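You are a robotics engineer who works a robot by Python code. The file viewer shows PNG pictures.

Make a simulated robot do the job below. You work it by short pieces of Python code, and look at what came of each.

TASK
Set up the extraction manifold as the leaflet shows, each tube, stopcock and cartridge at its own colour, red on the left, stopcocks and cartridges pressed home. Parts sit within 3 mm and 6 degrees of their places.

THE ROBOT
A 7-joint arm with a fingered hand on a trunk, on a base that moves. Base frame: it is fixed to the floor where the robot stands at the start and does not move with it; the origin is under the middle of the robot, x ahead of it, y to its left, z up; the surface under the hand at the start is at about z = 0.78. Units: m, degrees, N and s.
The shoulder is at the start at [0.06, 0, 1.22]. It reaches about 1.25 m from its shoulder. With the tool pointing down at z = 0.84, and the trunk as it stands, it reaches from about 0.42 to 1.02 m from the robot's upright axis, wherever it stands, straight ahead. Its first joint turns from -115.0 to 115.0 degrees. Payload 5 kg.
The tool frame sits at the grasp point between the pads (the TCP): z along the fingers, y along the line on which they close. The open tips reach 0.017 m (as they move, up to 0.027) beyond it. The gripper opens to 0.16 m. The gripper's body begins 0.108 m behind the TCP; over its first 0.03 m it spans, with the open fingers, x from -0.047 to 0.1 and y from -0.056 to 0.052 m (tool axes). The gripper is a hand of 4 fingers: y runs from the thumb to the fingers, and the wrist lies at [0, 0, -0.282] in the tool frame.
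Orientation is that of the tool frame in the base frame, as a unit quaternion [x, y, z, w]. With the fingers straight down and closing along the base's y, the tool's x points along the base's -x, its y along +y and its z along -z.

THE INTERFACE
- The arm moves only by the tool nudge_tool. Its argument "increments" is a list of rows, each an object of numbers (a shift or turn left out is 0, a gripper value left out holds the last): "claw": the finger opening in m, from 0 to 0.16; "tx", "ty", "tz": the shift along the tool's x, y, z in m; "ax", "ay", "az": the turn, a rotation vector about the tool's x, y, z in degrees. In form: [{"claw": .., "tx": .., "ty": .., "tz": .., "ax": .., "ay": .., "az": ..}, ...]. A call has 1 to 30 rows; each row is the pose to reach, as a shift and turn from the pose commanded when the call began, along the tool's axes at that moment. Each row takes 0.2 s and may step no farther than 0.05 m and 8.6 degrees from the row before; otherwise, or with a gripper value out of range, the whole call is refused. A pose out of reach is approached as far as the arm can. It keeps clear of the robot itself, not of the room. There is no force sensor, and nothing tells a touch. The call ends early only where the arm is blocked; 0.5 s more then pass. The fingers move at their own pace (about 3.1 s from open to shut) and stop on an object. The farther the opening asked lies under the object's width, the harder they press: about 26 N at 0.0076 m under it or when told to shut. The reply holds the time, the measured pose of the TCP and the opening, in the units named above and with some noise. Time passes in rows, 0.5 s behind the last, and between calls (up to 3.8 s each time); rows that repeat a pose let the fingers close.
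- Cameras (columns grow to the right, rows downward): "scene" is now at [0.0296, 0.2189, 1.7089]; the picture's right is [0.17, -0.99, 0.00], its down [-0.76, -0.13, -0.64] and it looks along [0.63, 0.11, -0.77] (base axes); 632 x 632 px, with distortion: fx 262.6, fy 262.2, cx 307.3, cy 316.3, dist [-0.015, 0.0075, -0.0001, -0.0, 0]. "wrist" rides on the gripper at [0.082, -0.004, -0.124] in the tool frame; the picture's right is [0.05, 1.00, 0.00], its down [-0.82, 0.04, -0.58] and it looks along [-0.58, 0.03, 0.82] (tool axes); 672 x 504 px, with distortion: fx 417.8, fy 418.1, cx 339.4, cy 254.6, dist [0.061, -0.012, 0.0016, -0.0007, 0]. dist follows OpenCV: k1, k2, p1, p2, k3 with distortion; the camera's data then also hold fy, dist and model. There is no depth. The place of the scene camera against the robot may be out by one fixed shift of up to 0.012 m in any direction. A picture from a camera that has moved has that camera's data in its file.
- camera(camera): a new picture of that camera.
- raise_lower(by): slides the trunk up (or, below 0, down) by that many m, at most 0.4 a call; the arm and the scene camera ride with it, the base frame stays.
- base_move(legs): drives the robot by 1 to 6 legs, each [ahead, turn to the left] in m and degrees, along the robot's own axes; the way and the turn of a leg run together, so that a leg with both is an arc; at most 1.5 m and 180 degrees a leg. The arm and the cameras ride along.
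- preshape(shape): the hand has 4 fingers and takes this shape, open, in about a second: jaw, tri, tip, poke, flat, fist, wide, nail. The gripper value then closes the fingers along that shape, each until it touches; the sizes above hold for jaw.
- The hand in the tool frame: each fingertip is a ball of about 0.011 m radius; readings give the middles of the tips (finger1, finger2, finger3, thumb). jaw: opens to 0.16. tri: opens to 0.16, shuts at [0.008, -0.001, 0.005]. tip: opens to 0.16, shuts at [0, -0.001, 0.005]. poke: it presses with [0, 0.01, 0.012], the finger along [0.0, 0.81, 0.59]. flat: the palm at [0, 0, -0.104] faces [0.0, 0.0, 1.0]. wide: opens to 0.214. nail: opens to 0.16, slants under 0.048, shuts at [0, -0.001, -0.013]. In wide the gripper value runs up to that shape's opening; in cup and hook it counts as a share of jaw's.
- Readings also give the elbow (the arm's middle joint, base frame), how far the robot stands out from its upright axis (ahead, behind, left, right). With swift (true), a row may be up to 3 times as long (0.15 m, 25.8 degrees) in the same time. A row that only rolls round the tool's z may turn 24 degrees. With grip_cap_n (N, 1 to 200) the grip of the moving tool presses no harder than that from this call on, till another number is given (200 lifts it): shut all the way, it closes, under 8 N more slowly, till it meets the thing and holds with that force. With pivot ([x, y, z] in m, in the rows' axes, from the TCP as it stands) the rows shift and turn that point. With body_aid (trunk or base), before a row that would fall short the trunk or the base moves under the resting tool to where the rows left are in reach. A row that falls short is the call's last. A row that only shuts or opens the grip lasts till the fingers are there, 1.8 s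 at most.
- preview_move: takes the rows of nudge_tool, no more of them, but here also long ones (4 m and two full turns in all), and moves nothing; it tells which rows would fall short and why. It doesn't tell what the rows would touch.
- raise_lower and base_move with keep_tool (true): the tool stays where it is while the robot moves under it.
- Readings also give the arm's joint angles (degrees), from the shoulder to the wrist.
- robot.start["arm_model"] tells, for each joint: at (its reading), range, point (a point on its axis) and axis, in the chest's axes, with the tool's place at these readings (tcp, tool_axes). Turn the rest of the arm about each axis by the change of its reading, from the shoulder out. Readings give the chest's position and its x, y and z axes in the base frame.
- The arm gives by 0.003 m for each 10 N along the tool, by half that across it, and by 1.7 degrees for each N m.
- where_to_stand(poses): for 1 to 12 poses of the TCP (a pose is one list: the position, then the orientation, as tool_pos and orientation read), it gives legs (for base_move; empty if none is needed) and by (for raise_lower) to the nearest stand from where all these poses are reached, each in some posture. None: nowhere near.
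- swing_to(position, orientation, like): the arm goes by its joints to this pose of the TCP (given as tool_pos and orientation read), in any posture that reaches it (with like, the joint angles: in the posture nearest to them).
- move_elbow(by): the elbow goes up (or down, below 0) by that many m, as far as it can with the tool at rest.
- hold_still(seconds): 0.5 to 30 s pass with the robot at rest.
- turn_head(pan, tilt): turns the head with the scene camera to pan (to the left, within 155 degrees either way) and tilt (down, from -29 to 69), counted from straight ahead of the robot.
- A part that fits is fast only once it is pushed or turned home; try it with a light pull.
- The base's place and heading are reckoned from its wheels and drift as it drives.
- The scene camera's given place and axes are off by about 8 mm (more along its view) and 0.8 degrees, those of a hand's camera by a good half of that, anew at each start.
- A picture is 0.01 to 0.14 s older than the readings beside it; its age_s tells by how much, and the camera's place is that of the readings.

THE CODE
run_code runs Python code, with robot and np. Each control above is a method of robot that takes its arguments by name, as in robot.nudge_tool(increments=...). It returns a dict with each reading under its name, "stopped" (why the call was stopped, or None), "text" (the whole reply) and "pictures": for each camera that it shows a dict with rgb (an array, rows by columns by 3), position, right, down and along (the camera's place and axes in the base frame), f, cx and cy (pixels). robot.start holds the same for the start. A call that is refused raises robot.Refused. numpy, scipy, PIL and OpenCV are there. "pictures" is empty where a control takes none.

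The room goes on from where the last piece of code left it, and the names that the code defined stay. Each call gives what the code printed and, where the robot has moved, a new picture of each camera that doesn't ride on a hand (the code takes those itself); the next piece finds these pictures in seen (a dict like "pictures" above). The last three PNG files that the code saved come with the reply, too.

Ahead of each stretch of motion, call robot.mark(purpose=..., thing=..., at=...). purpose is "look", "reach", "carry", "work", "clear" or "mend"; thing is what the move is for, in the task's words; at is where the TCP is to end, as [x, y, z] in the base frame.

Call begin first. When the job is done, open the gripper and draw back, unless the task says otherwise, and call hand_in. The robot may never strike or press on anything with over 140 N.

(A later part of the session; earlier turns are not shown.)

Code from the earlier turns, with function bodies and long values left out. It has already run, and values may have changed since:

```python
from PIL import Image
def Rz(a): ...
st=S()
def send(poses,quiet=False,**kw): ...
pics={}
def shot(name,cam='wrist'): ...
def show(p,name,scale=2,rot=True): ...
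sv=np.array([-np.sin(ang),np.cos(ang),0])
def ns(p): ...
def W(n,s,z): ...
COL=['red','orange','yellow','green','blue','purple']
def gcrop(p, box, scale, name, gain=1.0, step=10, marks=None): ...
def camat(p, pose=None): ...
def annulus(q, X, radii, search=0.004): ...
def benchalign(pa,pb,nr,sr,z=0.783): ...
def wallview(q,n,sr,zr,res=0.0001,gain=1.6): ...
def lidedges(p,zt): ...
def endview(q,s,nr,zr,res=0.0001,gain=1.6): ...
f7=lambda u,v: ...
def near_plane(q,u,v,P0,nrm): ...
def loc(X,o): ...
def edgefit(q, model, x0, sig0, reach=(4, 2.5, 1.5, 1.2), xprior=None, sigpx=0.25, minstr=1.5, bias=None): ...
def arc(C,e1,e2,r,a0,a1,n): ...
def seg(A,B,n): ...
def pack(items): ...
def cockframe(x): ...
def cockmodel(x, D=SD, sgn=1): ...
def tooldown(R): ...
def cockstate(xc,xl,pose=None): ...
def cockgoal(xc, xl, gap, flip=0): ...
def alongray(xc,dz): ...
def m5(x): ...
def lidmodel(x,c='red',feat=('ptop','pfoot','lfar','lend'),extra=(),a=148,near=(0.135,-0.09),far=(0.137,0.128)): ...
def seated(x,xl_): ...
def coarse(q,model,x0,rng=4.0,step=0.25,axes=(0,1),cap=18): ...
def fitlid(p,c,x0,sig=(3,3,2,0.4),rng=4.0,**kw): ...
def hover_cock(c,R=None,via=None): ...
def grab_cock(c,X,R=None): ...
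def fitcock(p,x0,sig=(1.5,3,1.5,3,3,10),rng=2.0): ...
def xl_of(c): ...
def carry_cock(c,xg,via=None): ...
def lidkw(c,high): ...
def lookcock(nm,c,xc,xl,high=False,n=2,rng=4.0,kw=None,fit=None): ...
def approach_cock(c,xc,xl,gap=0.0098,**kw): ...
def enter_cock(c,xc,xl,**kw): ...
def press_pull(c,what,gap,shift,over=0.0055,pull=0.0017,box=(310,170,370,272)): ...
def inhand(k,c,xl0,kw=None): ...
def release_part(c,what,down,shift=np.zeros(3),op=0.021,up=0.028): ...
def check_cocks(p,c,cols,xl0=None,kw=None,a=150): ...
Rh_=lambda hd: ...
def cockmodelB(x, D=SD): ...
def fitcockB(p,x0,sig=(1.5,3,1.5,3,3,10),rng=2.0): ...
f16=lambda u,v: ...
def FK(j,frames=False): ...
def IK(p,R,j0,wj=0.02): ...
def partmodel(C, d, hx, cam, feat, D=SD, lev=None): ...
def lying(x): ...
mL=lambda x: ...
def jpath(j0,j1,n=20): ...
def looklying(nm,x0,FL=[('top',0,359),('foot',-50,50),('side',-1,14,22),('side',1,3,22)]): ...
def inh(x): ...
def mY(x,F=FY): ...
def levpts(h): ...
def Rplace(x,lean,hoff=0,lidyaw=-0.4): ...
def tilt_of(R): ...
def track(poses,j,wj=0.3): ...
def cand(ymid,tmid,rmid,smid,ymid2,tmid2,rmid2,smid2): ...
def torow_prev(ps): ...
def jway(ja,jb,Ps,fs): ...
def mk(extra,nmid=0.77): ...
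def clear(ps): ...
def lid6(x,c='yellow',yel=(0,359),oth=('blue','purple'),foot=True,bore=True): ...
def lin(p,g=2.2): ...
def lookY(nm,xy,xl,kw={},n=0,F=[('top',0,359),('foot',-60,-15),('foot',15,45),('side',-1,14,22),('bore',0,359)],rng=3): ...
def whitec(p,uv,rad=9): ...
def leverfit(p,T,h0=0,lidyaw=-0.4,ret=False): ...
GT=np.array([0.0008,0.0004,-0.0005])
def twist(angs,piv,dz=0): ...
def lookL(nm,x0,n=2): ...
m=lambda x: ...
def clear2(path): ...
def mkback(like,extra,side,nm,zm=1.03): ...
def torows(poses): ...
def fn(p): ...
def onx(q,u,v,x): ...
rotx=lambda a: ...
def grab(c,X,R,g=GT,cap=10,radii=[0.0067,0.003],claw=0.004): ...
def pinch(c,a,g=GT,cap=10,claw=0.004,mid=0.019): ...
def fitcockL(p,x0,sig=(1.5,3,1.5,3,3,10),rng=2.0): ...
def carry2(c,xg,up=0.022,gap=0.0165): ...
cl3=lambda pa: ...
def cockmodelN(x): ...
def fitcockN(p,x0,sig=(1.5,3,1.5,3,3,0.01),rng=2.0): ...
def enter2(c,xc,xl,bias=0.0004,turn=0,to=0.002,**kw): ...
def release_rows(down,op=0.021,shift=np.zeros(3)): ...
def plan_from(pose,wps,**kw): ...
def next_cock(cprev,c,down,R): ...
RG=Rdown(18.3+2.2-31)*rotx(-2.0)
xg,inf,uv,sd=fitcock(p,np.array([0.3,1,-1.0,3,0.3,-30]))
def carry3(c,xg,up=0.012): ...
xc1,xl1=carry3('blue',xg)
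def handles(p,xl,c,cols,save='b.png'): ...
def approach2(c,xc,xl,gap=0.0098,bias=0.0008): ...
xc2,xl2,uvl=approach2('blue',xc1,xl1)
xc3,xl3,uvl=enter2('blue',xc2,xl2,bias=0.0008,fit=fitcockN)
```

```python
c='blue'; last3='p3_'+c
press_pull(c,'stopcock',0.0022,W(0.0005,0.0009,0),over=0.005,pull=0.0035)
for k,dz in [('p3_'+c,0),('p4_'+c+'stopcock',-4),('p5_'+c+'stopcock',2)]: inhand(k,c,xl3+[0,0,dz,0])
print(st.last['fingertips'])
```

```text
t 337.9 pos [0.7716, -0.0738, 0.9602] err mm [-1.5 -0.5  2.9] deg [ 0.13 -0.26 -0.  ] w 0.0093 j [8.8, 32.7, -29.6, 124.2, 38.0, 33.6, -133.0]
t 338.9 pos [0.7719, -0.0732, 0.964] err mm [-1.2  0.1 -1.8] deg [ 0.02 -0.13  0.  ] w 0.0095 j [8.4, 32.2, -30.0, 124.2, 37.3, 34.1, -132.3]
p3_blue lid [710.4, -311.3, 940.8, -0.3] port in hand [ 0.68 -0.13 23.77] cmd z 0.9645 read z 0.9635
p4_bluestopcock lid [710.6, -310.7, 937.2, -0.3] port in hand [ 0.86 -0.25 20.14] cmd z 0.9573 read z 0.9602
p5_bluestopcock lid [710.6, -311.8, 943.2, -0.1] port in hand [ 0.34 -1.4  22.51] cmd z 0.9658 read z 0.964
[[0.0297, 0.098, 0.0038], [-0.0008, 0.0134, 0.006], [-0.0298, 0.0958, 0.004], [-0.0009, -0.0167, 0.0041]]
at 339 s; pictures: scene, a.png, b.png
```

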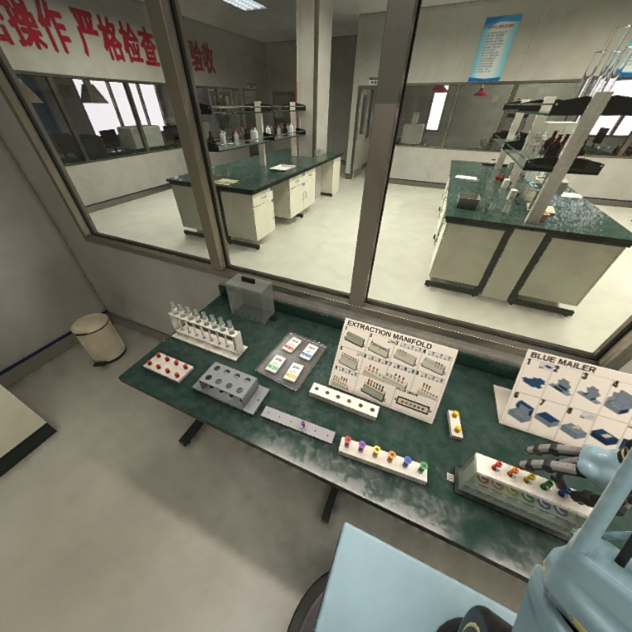

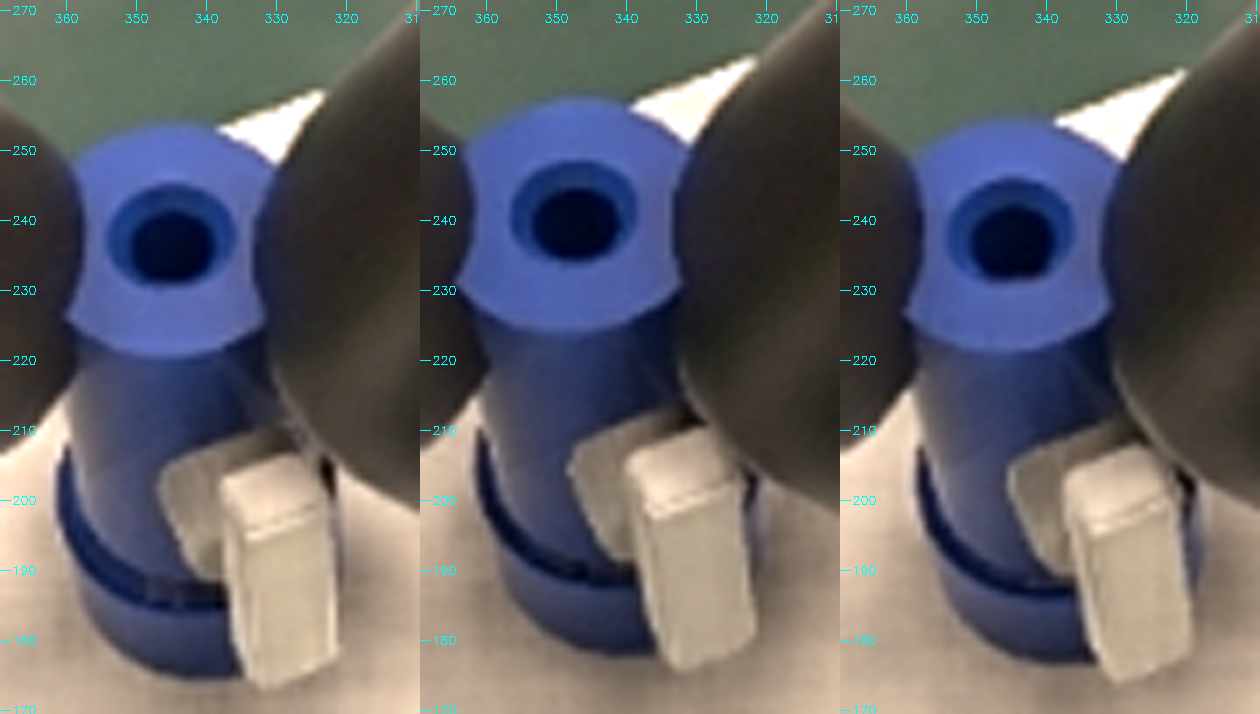

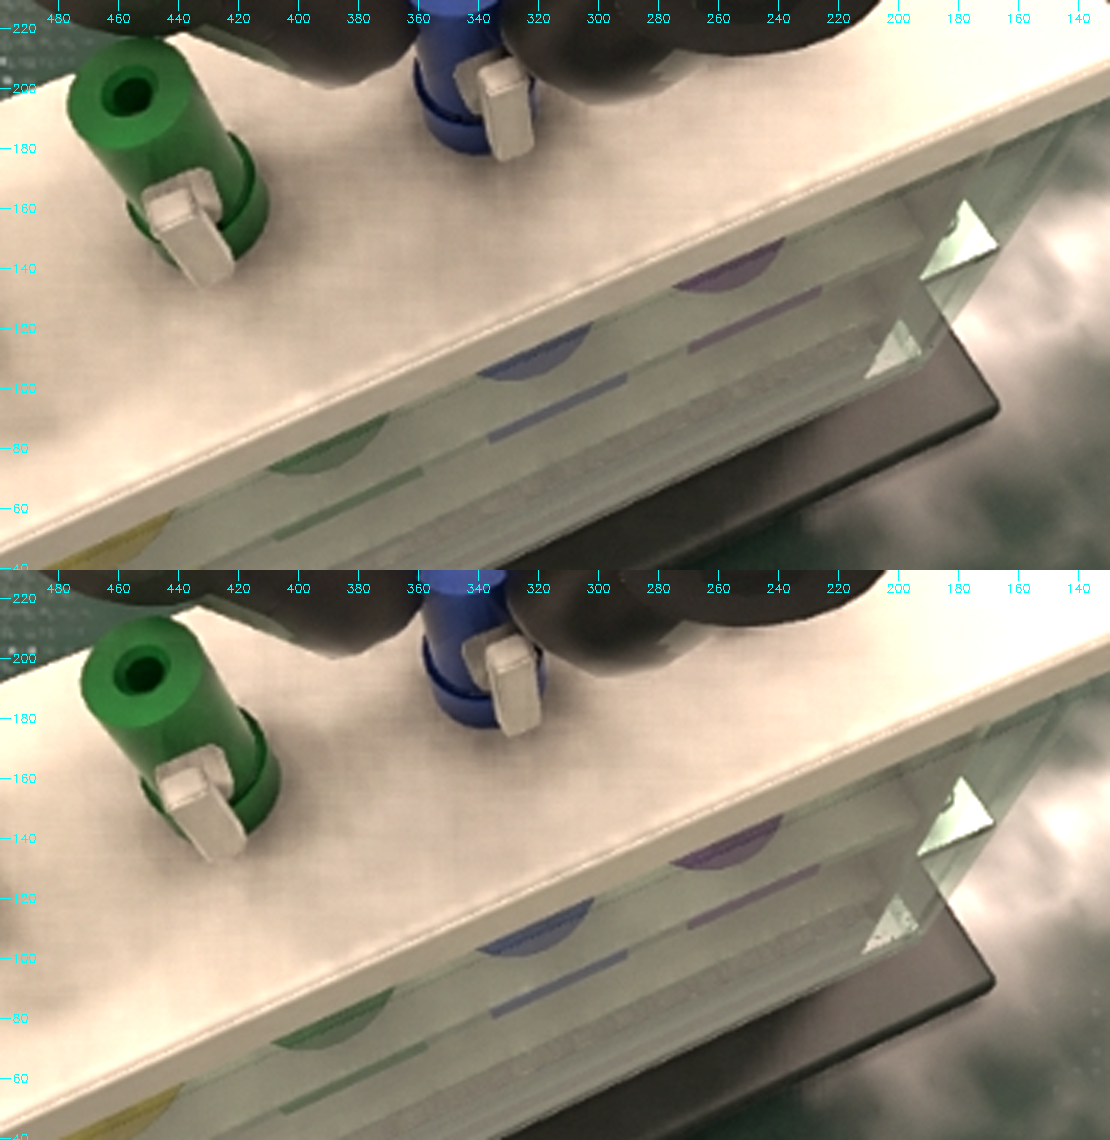

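```python
p,X=next_cock('blue','purple',0.0035,RG)
c='purple'; p,a=grab(c,X,RG); assert np.abs(a[0][:2]-GT[:2]).max()<0.003 and a[2]>1
p=pinch(c,a,g=GT-[0.0003,0,0])
xg,inf,uv,sd=fitcock(p,np.array([0.6,1,-1.0,3,0.3,-28])); print(xg.round(2),inf,sd.round(2))
Image.fromarray(np.hstack([gcrop(p,(305,170,375,270),9,None,1.8),gcrop(p,(305,170,375,270),9,None,1.8,marks=uv)])).save('a.png'); show(pics['p7_blue'],'b.png',2,True)
```

```text
19 {'lid': 0.045, 'cart': 0.045, 'leaf': 0.131} every row is in reach
t 345.4 pos [0.5127, 0.6092, 0.8449] err mm [-0.2  1.3 -1.2] deg [ 0.07 -0.05  0.06] w 0.0226 j [-68.1, 49.1, -24.7, 112.2, 45.9, 26.5, -52.7]
  [0.6783 0.4148 0.8226] 1.013 1.61
  [0.6783 0.4148 0.8226] 1.014 1.59
t 346.5 pos [0.5129, 0.6069, 0.8207] err mm [-1.6  0.6 -1.4] deg [ 0.07 -0.05  0.06] w 0.0226 j [-66.2, 51.0, -22.3, 111.8, 46.9, 24.3, -54.0]
before [ 1.21  1.39 -0.5 ] (np.float64(1.0048242141981651), np.float64(1.5778803023007844))
t 348.2 pos [0.513, 0.6078, 0.8205] err mm [-1.   0.4 -1.6] deg [ 0.18 -0.07  0.17] w 0.0097 j [-66.3, 51.0, -22.3, 111.8, 46.9, 24.3, -53.9]
[[0.0295, 0.1105, -0.003], [0.0002, 0.0141, 0.0063], [-0.0301, 0.111, -0.0041], [-0.0001, -0.0171, 0.0042]]
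[  0.87   0.82  -2.64   3.62   0.19 -25.06] {'far': -0.03, 'near': -0.02, 'csk': -0.14, 'bore': 0.16, 'side': -0.2, 'foot': -0.12, 'levL': -0.26, 'levR': 0.1, 'levB': 0.68} [0.15 0.03 0.24 0.13 0.13 0.21]
at 348 s; pictures: scene, a.png, b.png
```

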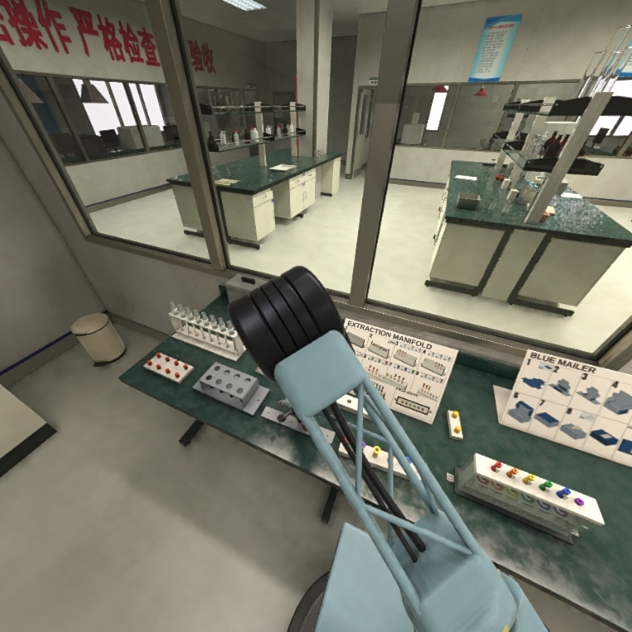

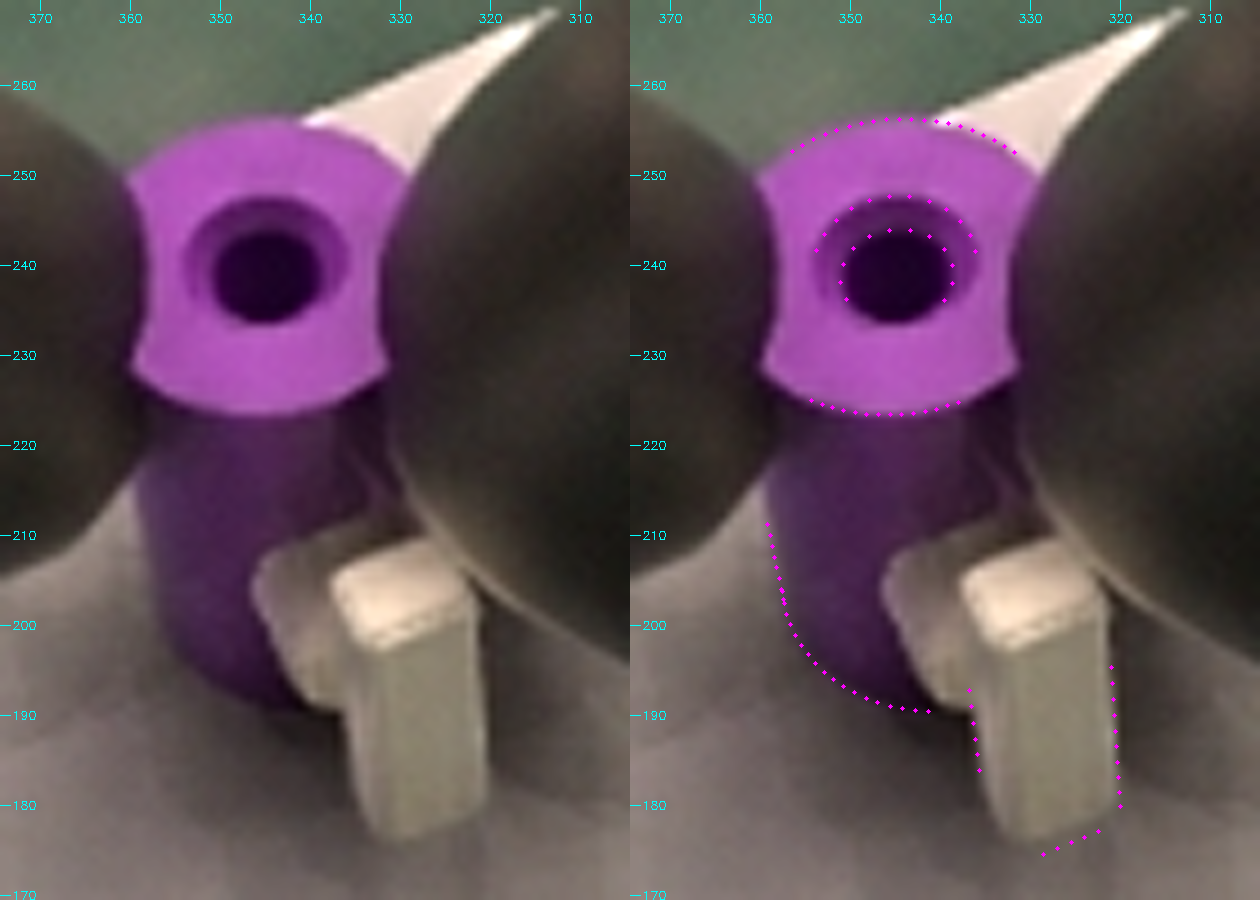

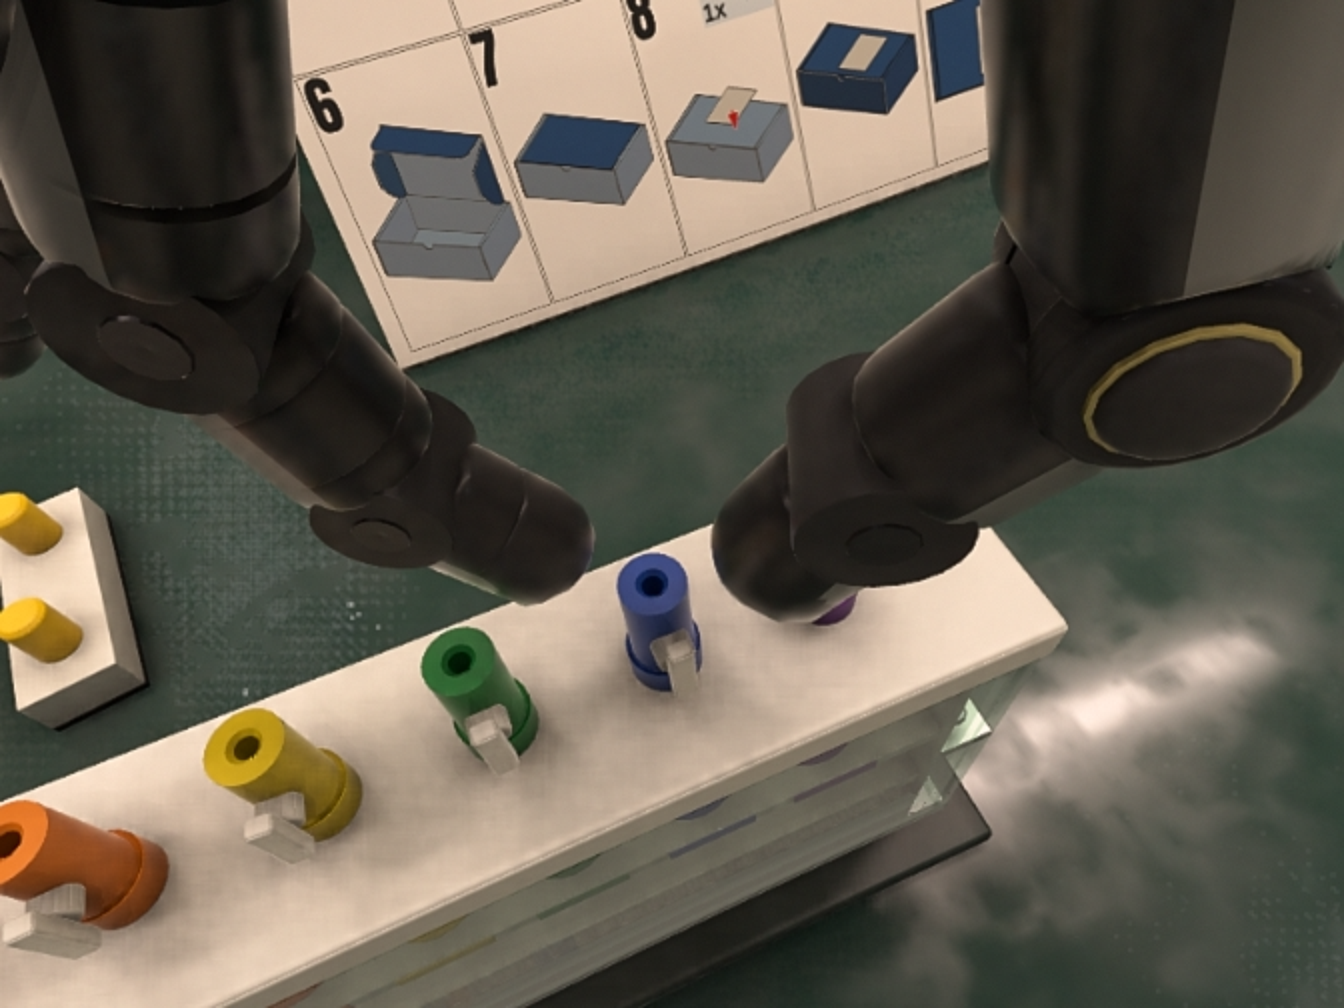

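```python
xc1,xl1=carry3('purple',xg)
handles(pics['p1_purple'],xl1,'purple',[('blue',0),('green',0)],'c.png')
```

```text
24 every row is in reach
t 353.5 pos [0.7842, -0.1087, 0.9757] err mm [-1.2  0.7 -0.9] deg [-0.06  0.12 -0.08] w 0.0083 j [8.7, 33.5, -33.5, 121.0, 37.1, 37.0, -134.3]
[[0.0296, 0.0945, 0.0043], [0.0001, 0.0151, 0.0065], [-0.0296, 0.0943, 0.0052], [-0.0008, -0.0165, 0.0031]]
lid [708.74, -348.84, 940.91, -0.33] {'ptop': 0.03, 'pfoot': -0.01, 'pbore': 0.08, 'lnear': 0.02, 'green0': -0.01, 'blue0': 0.11}
part [-0.03, 1.52, -1.58, 4.74, 0.09, -24.41] {'far': -0.05, 'near': -0.03, 'csk': -0.08, 'bore': 0.13, 'side': -0.18, 'foot': -0.13, 'levL': 0.12, 'levR': -0.1, 'levB': 0.84}
top [ 3.2 -0.4 37.4] foot [ 3.  -0.8 13.6] tip [ 2.9 -0.9  6.6] handle -0.8
blue top off [-0.3 -0.   0. ] 0.996 handle [-0.31  4.6  12.85  1.87  1.92]
green top off [-0.3 -0.2  0. ] 0.993 handle [ 0.26  4.6  12.91  1.83  1.94]
at 353 s; pictures: scene, a.png, b.png, c.png
```

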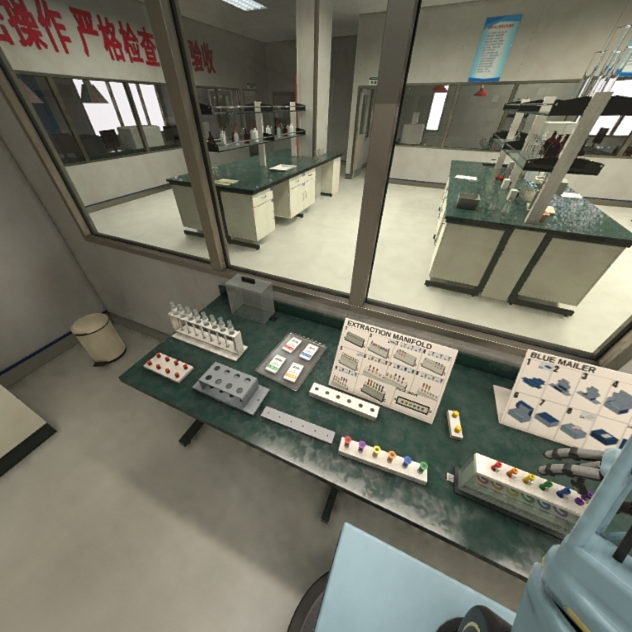

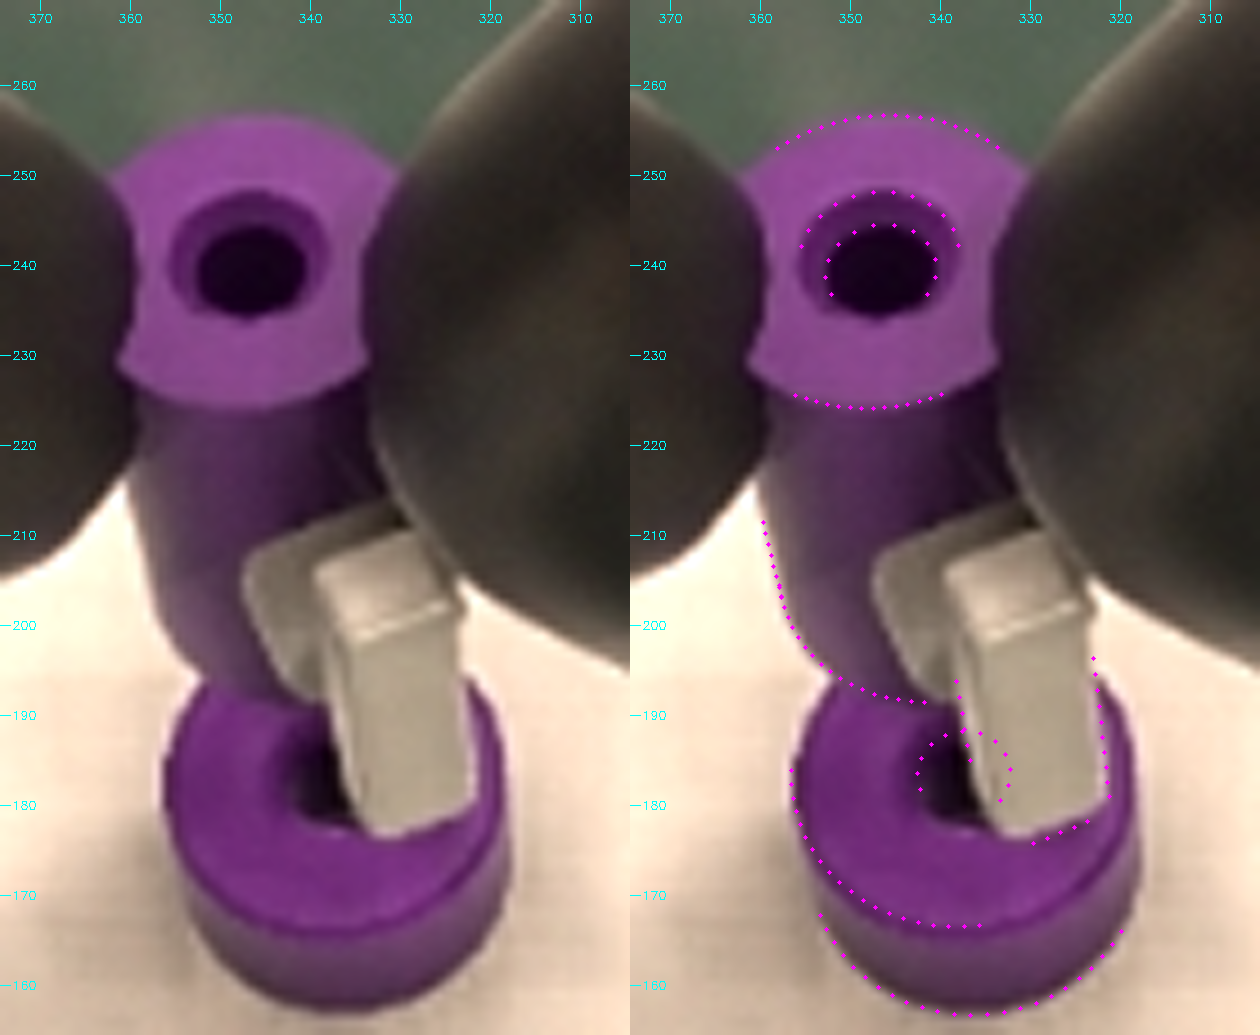

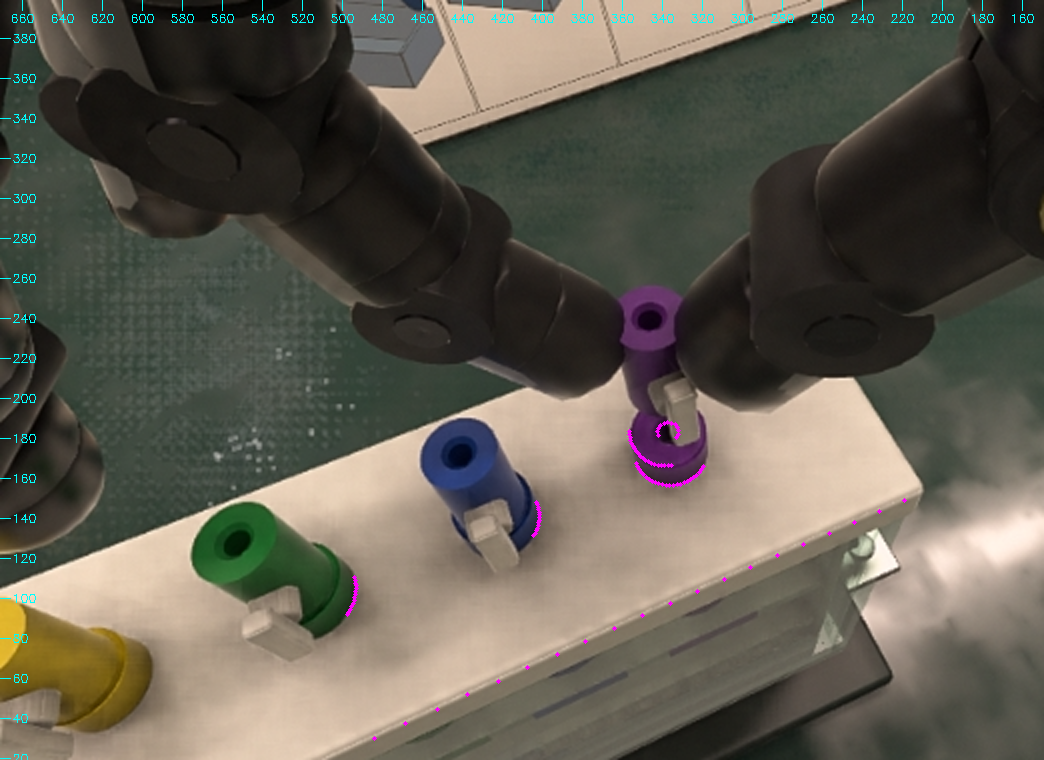

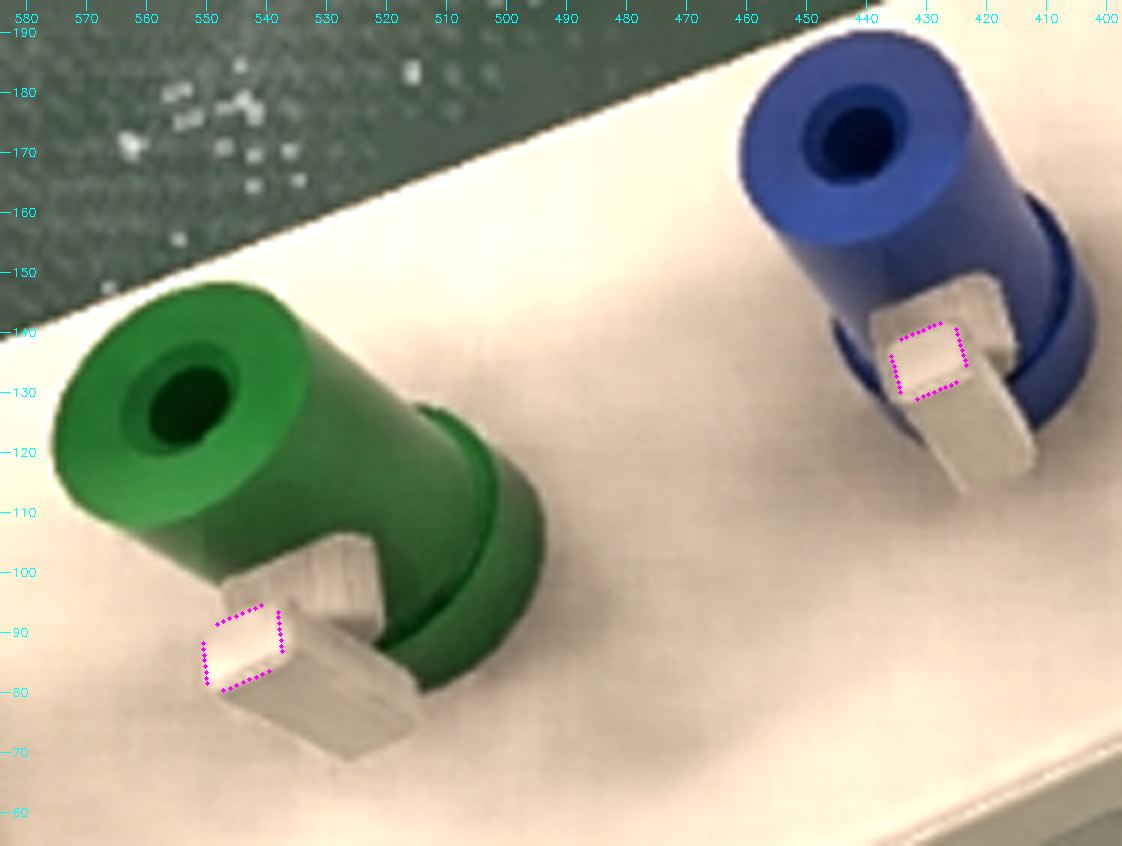

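```python
xc2,xl2,uvl=approach2('purple',xc1,xl1)
top,foot,tip=cockstate(xc2,xl2); im2=Image.open('a.png').copy(); im2.save('b.png')
assert np.linalg.norm(tip[:2])<0.003 and tip[2]>0.0005 and np.abs(xc2[:5]-xc1[:5]).max()<1.2
xc3,xl3,uvl=enter2('purple',xc2,xl2,bias=0.0008,fit=fitcockN)
```

```text
t 354.6 pos [0.7822, -0.111, 0.9722] err mm [ 0.8 -1.1 -0.6] deg [-0.26  0.03 -0.1 ] w 0.0084 j [10.3, 33.4, -32.4, 121.4, 37.8, 36.8, -136.3]
lid [708.42, -348.43, 940.88, -0.39] {'ptop': 0.06, 'pfoot': -0.05, 'lnear': 0.04, 'green0': 0.01, 'blue0': 0.03}
part [0.38, 2.08, -2.29, 6.69, 0.47, -24.41] {'far': 0.02, 'near': 0.0, 'csk': -0.16, 'bore': 0.04, 'side': -0.1, 'foot': -0.08}
top [-0.6  0.6 34.4] foot [-1.1 -0.1 10.6] tip [-1.2 -0.3  3.6] handle 0.1
top [-0.6  0.6 34.4] foot [-1.1 -0.1 10.6] tip [-1.2 -0.3  3.6] handle 0.1
Traceback (most recent call last):
  File "code212", line 4, in <module>
    assert np.linalg.norm(tip[:2])<0.003 and tip[2]>0.0005 and np.abs(xc2[:5]-xc1[:5]).max()<1.2
           ^^^^^^^^^^^^^^^^^^^^^^^^^^^^^^^^^^^^^^^^^^^^^^^^^^^^^^^^^^^^^^^^^^^^^^^^^^^^^^^^^^^^^
AssertionError
at 355 s; pictures: scene, a.png, b.png
```

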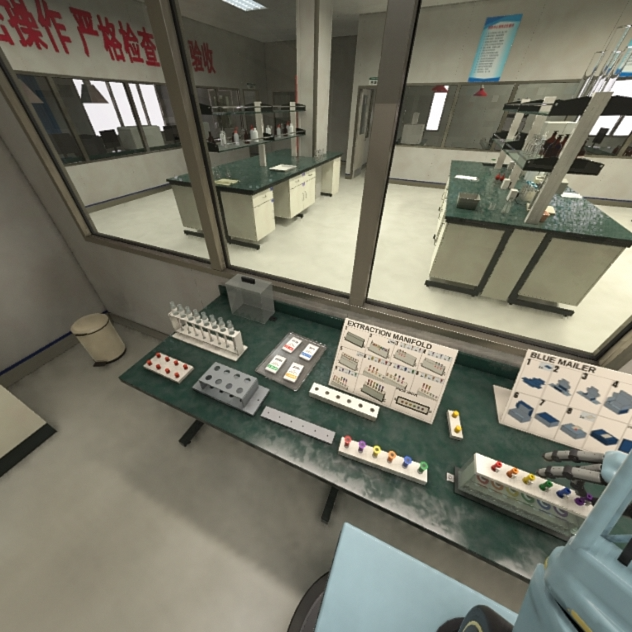

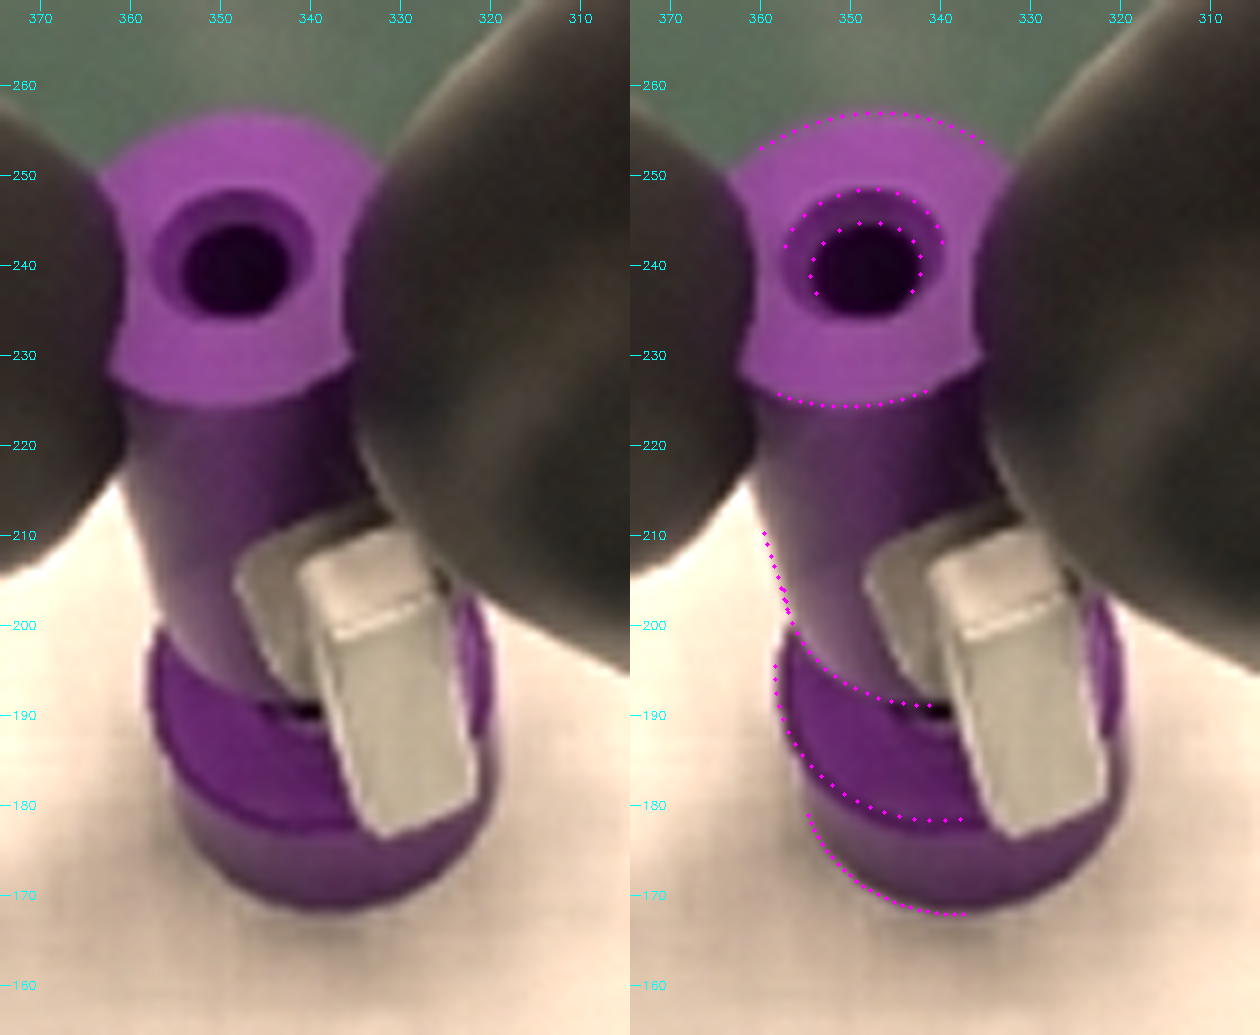

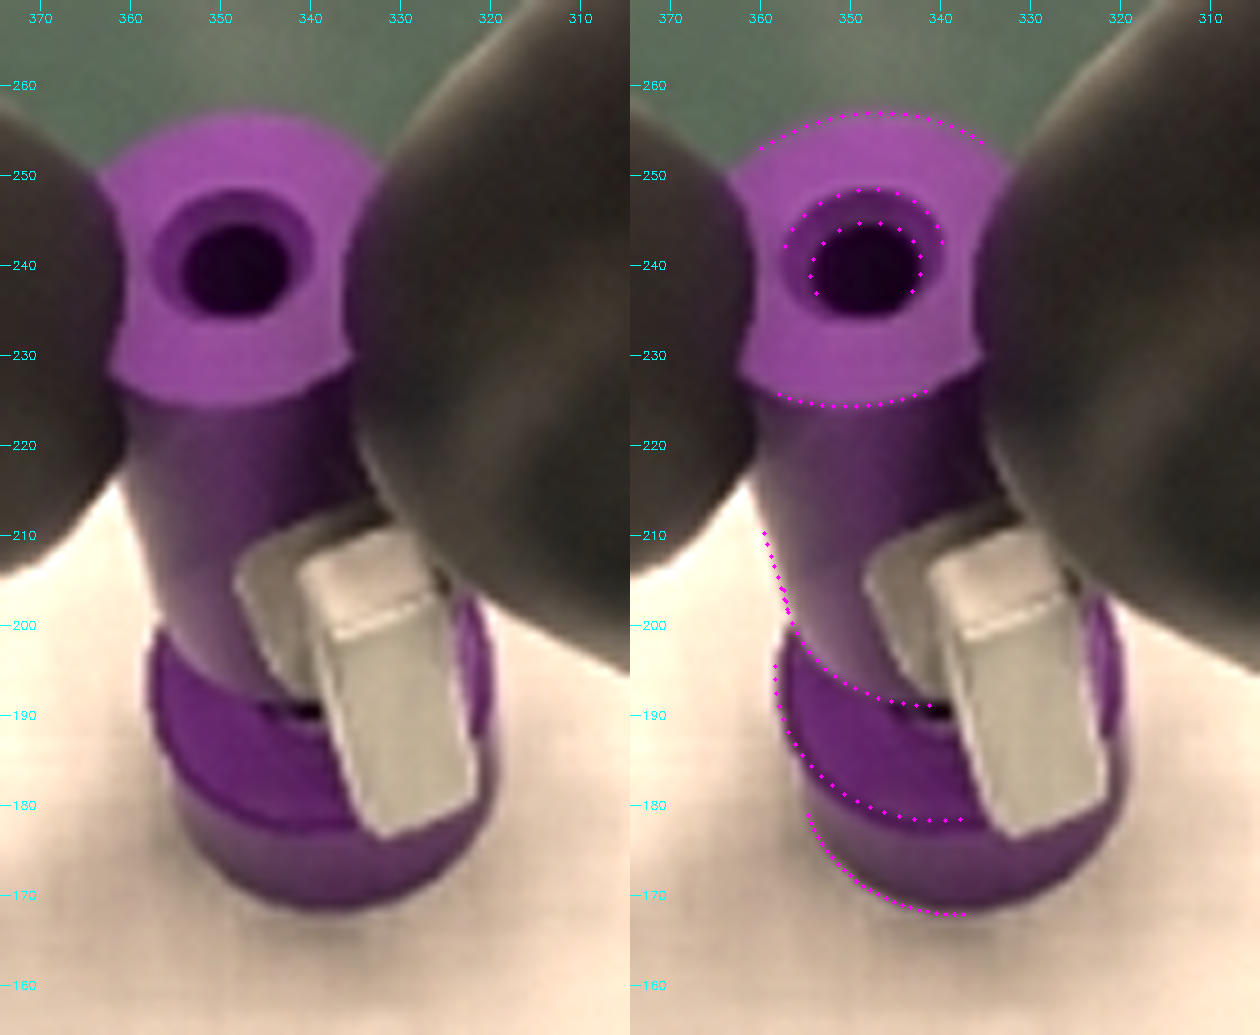

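```python
c='purple'; xf,inf,_,_=fitcock(pics['p2_purple'],xc2); print(xf.round(2),inf)
def enter3(c,xc,xl,bias=0.0008,to=0.002,**kw):
    top,foot,tip=cockstate(xc,xl); g=cockgoal(xc,xl,to); P=g[0]+g[1].apply([bias,0,0])*[1,1,0]; dz=foot[2]-to
    send([(P+[0,0,dz*(1-f)],g[1],None) for f in (0.12,0.35,0.7,1.0)])
    return lookcock('p3_'+c,c,xc,xl,**kw)
xc3,xl3,uvl=enter3(c,xc2,xl2,fit=fitcockN)
```

```text
[  0.22   2.09  -2.05   6.42   0.08 -24.4 ] {'far': -0.05, 'near': -0.03, 'csk': -0.12, 'bore': 0.2, 'side': -0.29, 'foot': -0.25, 'levL': 0.38, 'levR': -0.22, 'levB': 0.96}
top [-0.6  0.6 34.4] foot [-1.1 -0.1 10.6] tip [-1.2 -0.3  3.6] handle 0.1
t 355.9 pos [0.7788, -0.1098, 0.963] err mm [-2.6  0.3 -1.2] deg [ 0.01  0.27 -0.03] w 0.0084 j [12.8, 34.1, -30.9, 121.4, 40.6, 37.3, -139.8]
lid [710.02, -348.07, 940.98, -0.36] {'ptop': 0.62, 'pfoot': -0.18, 'lnear': 0.06, 'green0': 0.08, 'blue0': -0.11}
part [0.48, 2.06, -2.43, 5.08, -2.76, -24.41] {'far': 0.0, 'near': 0.01, 'csk': -0.13, 'bore': 0.08, 'side': -0.03, 'foot': -0.03}
top [-2.4 -0.  25.8] foot [-0.9  0.   2.1] tip [-0.5  0.  -4.9] handle -0.2
at 356 s; pictures: scene, a.png
```

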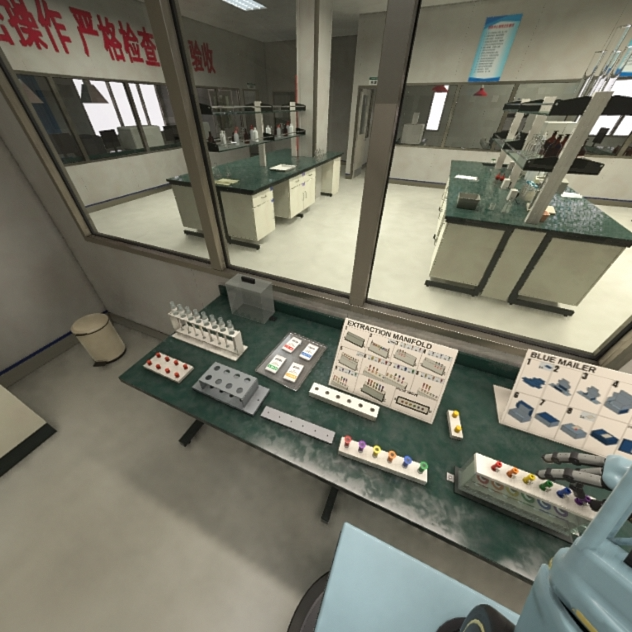

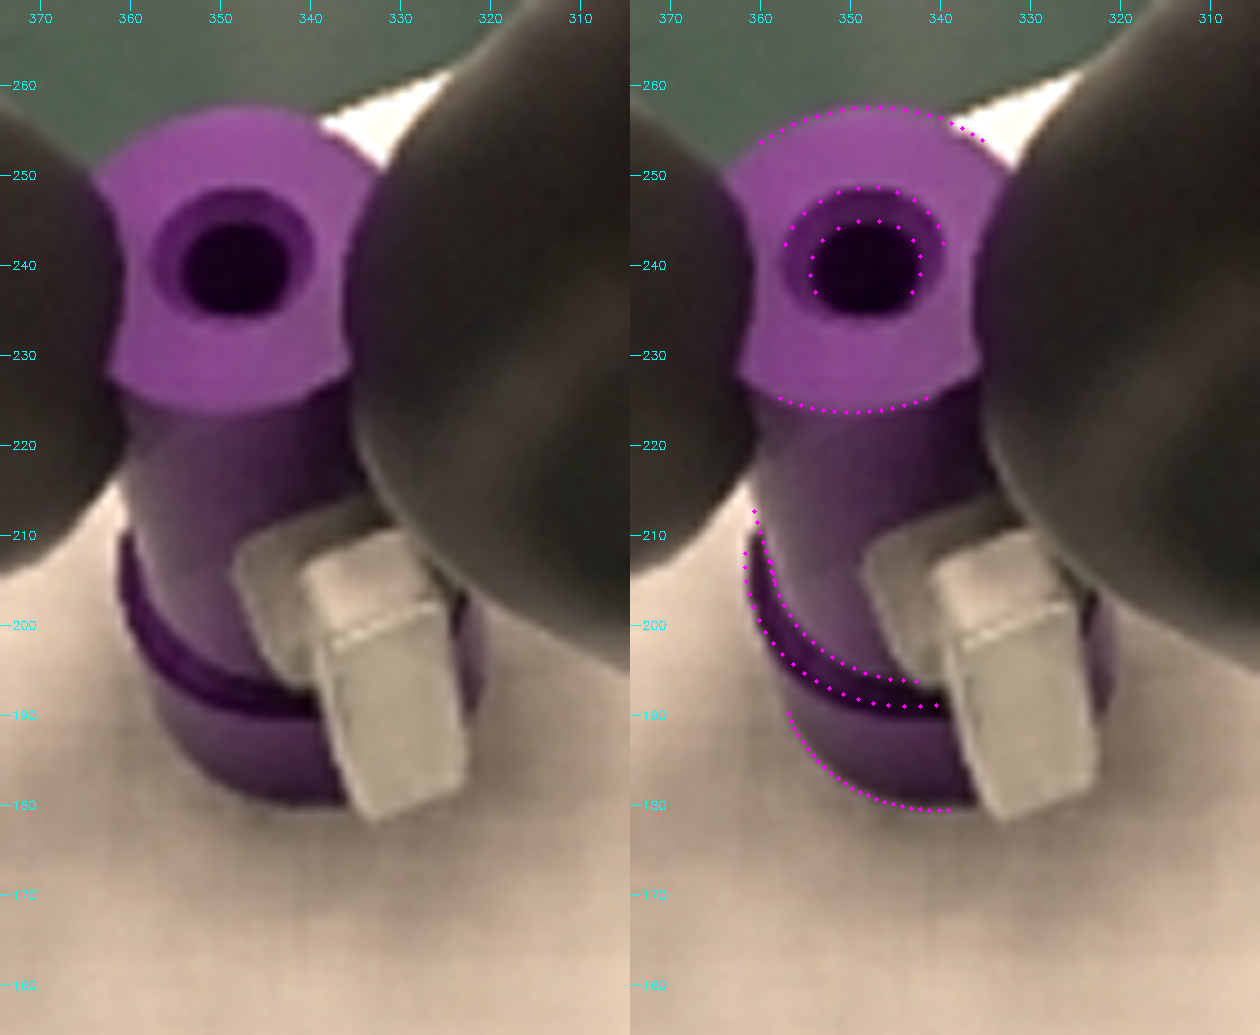

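```python
xf,inf,_,_=fitcock(pics['p3_purple'],xc3); print(xf.round(2),inf); cockstate(xf,xl3)
def press_pull2(c,what,gap,shift,over=0.005,pull=0.0035,box=(310,170,370,272),turn=0):
    robot.mark(purpose='work',thing=c+' '+what+' (press home)',at=list(st.p-[0,0,gap+over]))
    p2=st.p+shift; d=gap+over; R1=Rz(turn)*st.R
    send([(p2+[0,0,-d*f],R1,None) for f in (0.04,0.22,0.5,0.78,1.0,1.0)]); shot('p4_'+c+what); shot('p4_'+c+what)
    robot.mark(purpose='work',thing=c+' '+what+' (light pull)',at=list(st.p+[0,0,over+pull]))
    p3=st.p.copy(); send([(p3+[0,0,(over+pull)*f],st.R,None) for f in (0.4,0.75,1.0)]); shot('p5_'+c+what); shot('p5_'+c+what)
    Image.fromarray(np.hstack([gcrop(pics[k],box,7,None,1.5) for k in [last3,'p4_'+c+what,'p5_'+c+what]])).save('a.png')
    Image.fromarray(np.vstack([gcrop(pics[k],(130,40,500,230),3,None,1.3,step=20) for k in ['p4_'+c+what,'p5_'+c+what]])).save('b.png')
c='purple'; last3='p3_'+c
press_pull2(c,'stopcock',0.0022,W(0.0020,0.0002,0),over=0.005,pull=0.0032)
for k,dz in [('p3_'+c,0),('p4_'+c+'stopcock',-4),('p5_'+c+'stopcock',2)]: inhand(k,c,xl3+[0,0,dz,0])
```

```text
[  0.16   2.09  -1.91   4.56  -3.29 -24.98] {'far': -0.08, 'near': -0.03, 'csk': -0.11, 'bore': 0.21, 'side': -0.21, 'foot': -0.07, 'levL': 0.11, 'levR': -0.08, 'levB': 0.72}
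top [-2.1 -0.1 25.3] foot [-0.3  0.1  1.6] tip [ 0.2  0.1 -5.4] handle 0.3
t 357.4 pos [0.782, -0.111, 0.958] err mm [-1.2 -1.7  1. ] deg [ 0.01  0.27 -0.03] w 0.0095 j [13.1, 34.6, -30.4, 121.1, 40.9, 37.0, -139.9]
t 358.3 pos [0.7814, -0.1106, 0.9638] err mm [-1.8 -1.3 -1.4] deg [0.   0.15 0.08] w 0.0088 j [12.9, 34.2, -30.6, 121.2, 40.3, 37.2, -139.4]
p3_purple lid [710.0, -348.1, 941.1, -0.3] port in hand [-1.49  0.04 23.22] cmd z 0.9642 read z 0.963
p4_purplestopcock lid [709.9, -348.0, 937.5, -0.3] port in hand [ 0.33 -0.45 19.5 ] cmd z 0.957 read z 0.958
p5_purplestopcock lid [710.1, -348.3, 943.7, -0.3] port in hand [ 1.000e-02 -9.200e-01  2.156e+01] cmd z 0.9652 read z 0.9638
at 358 s; pictures: scene, a.png, b.png
```

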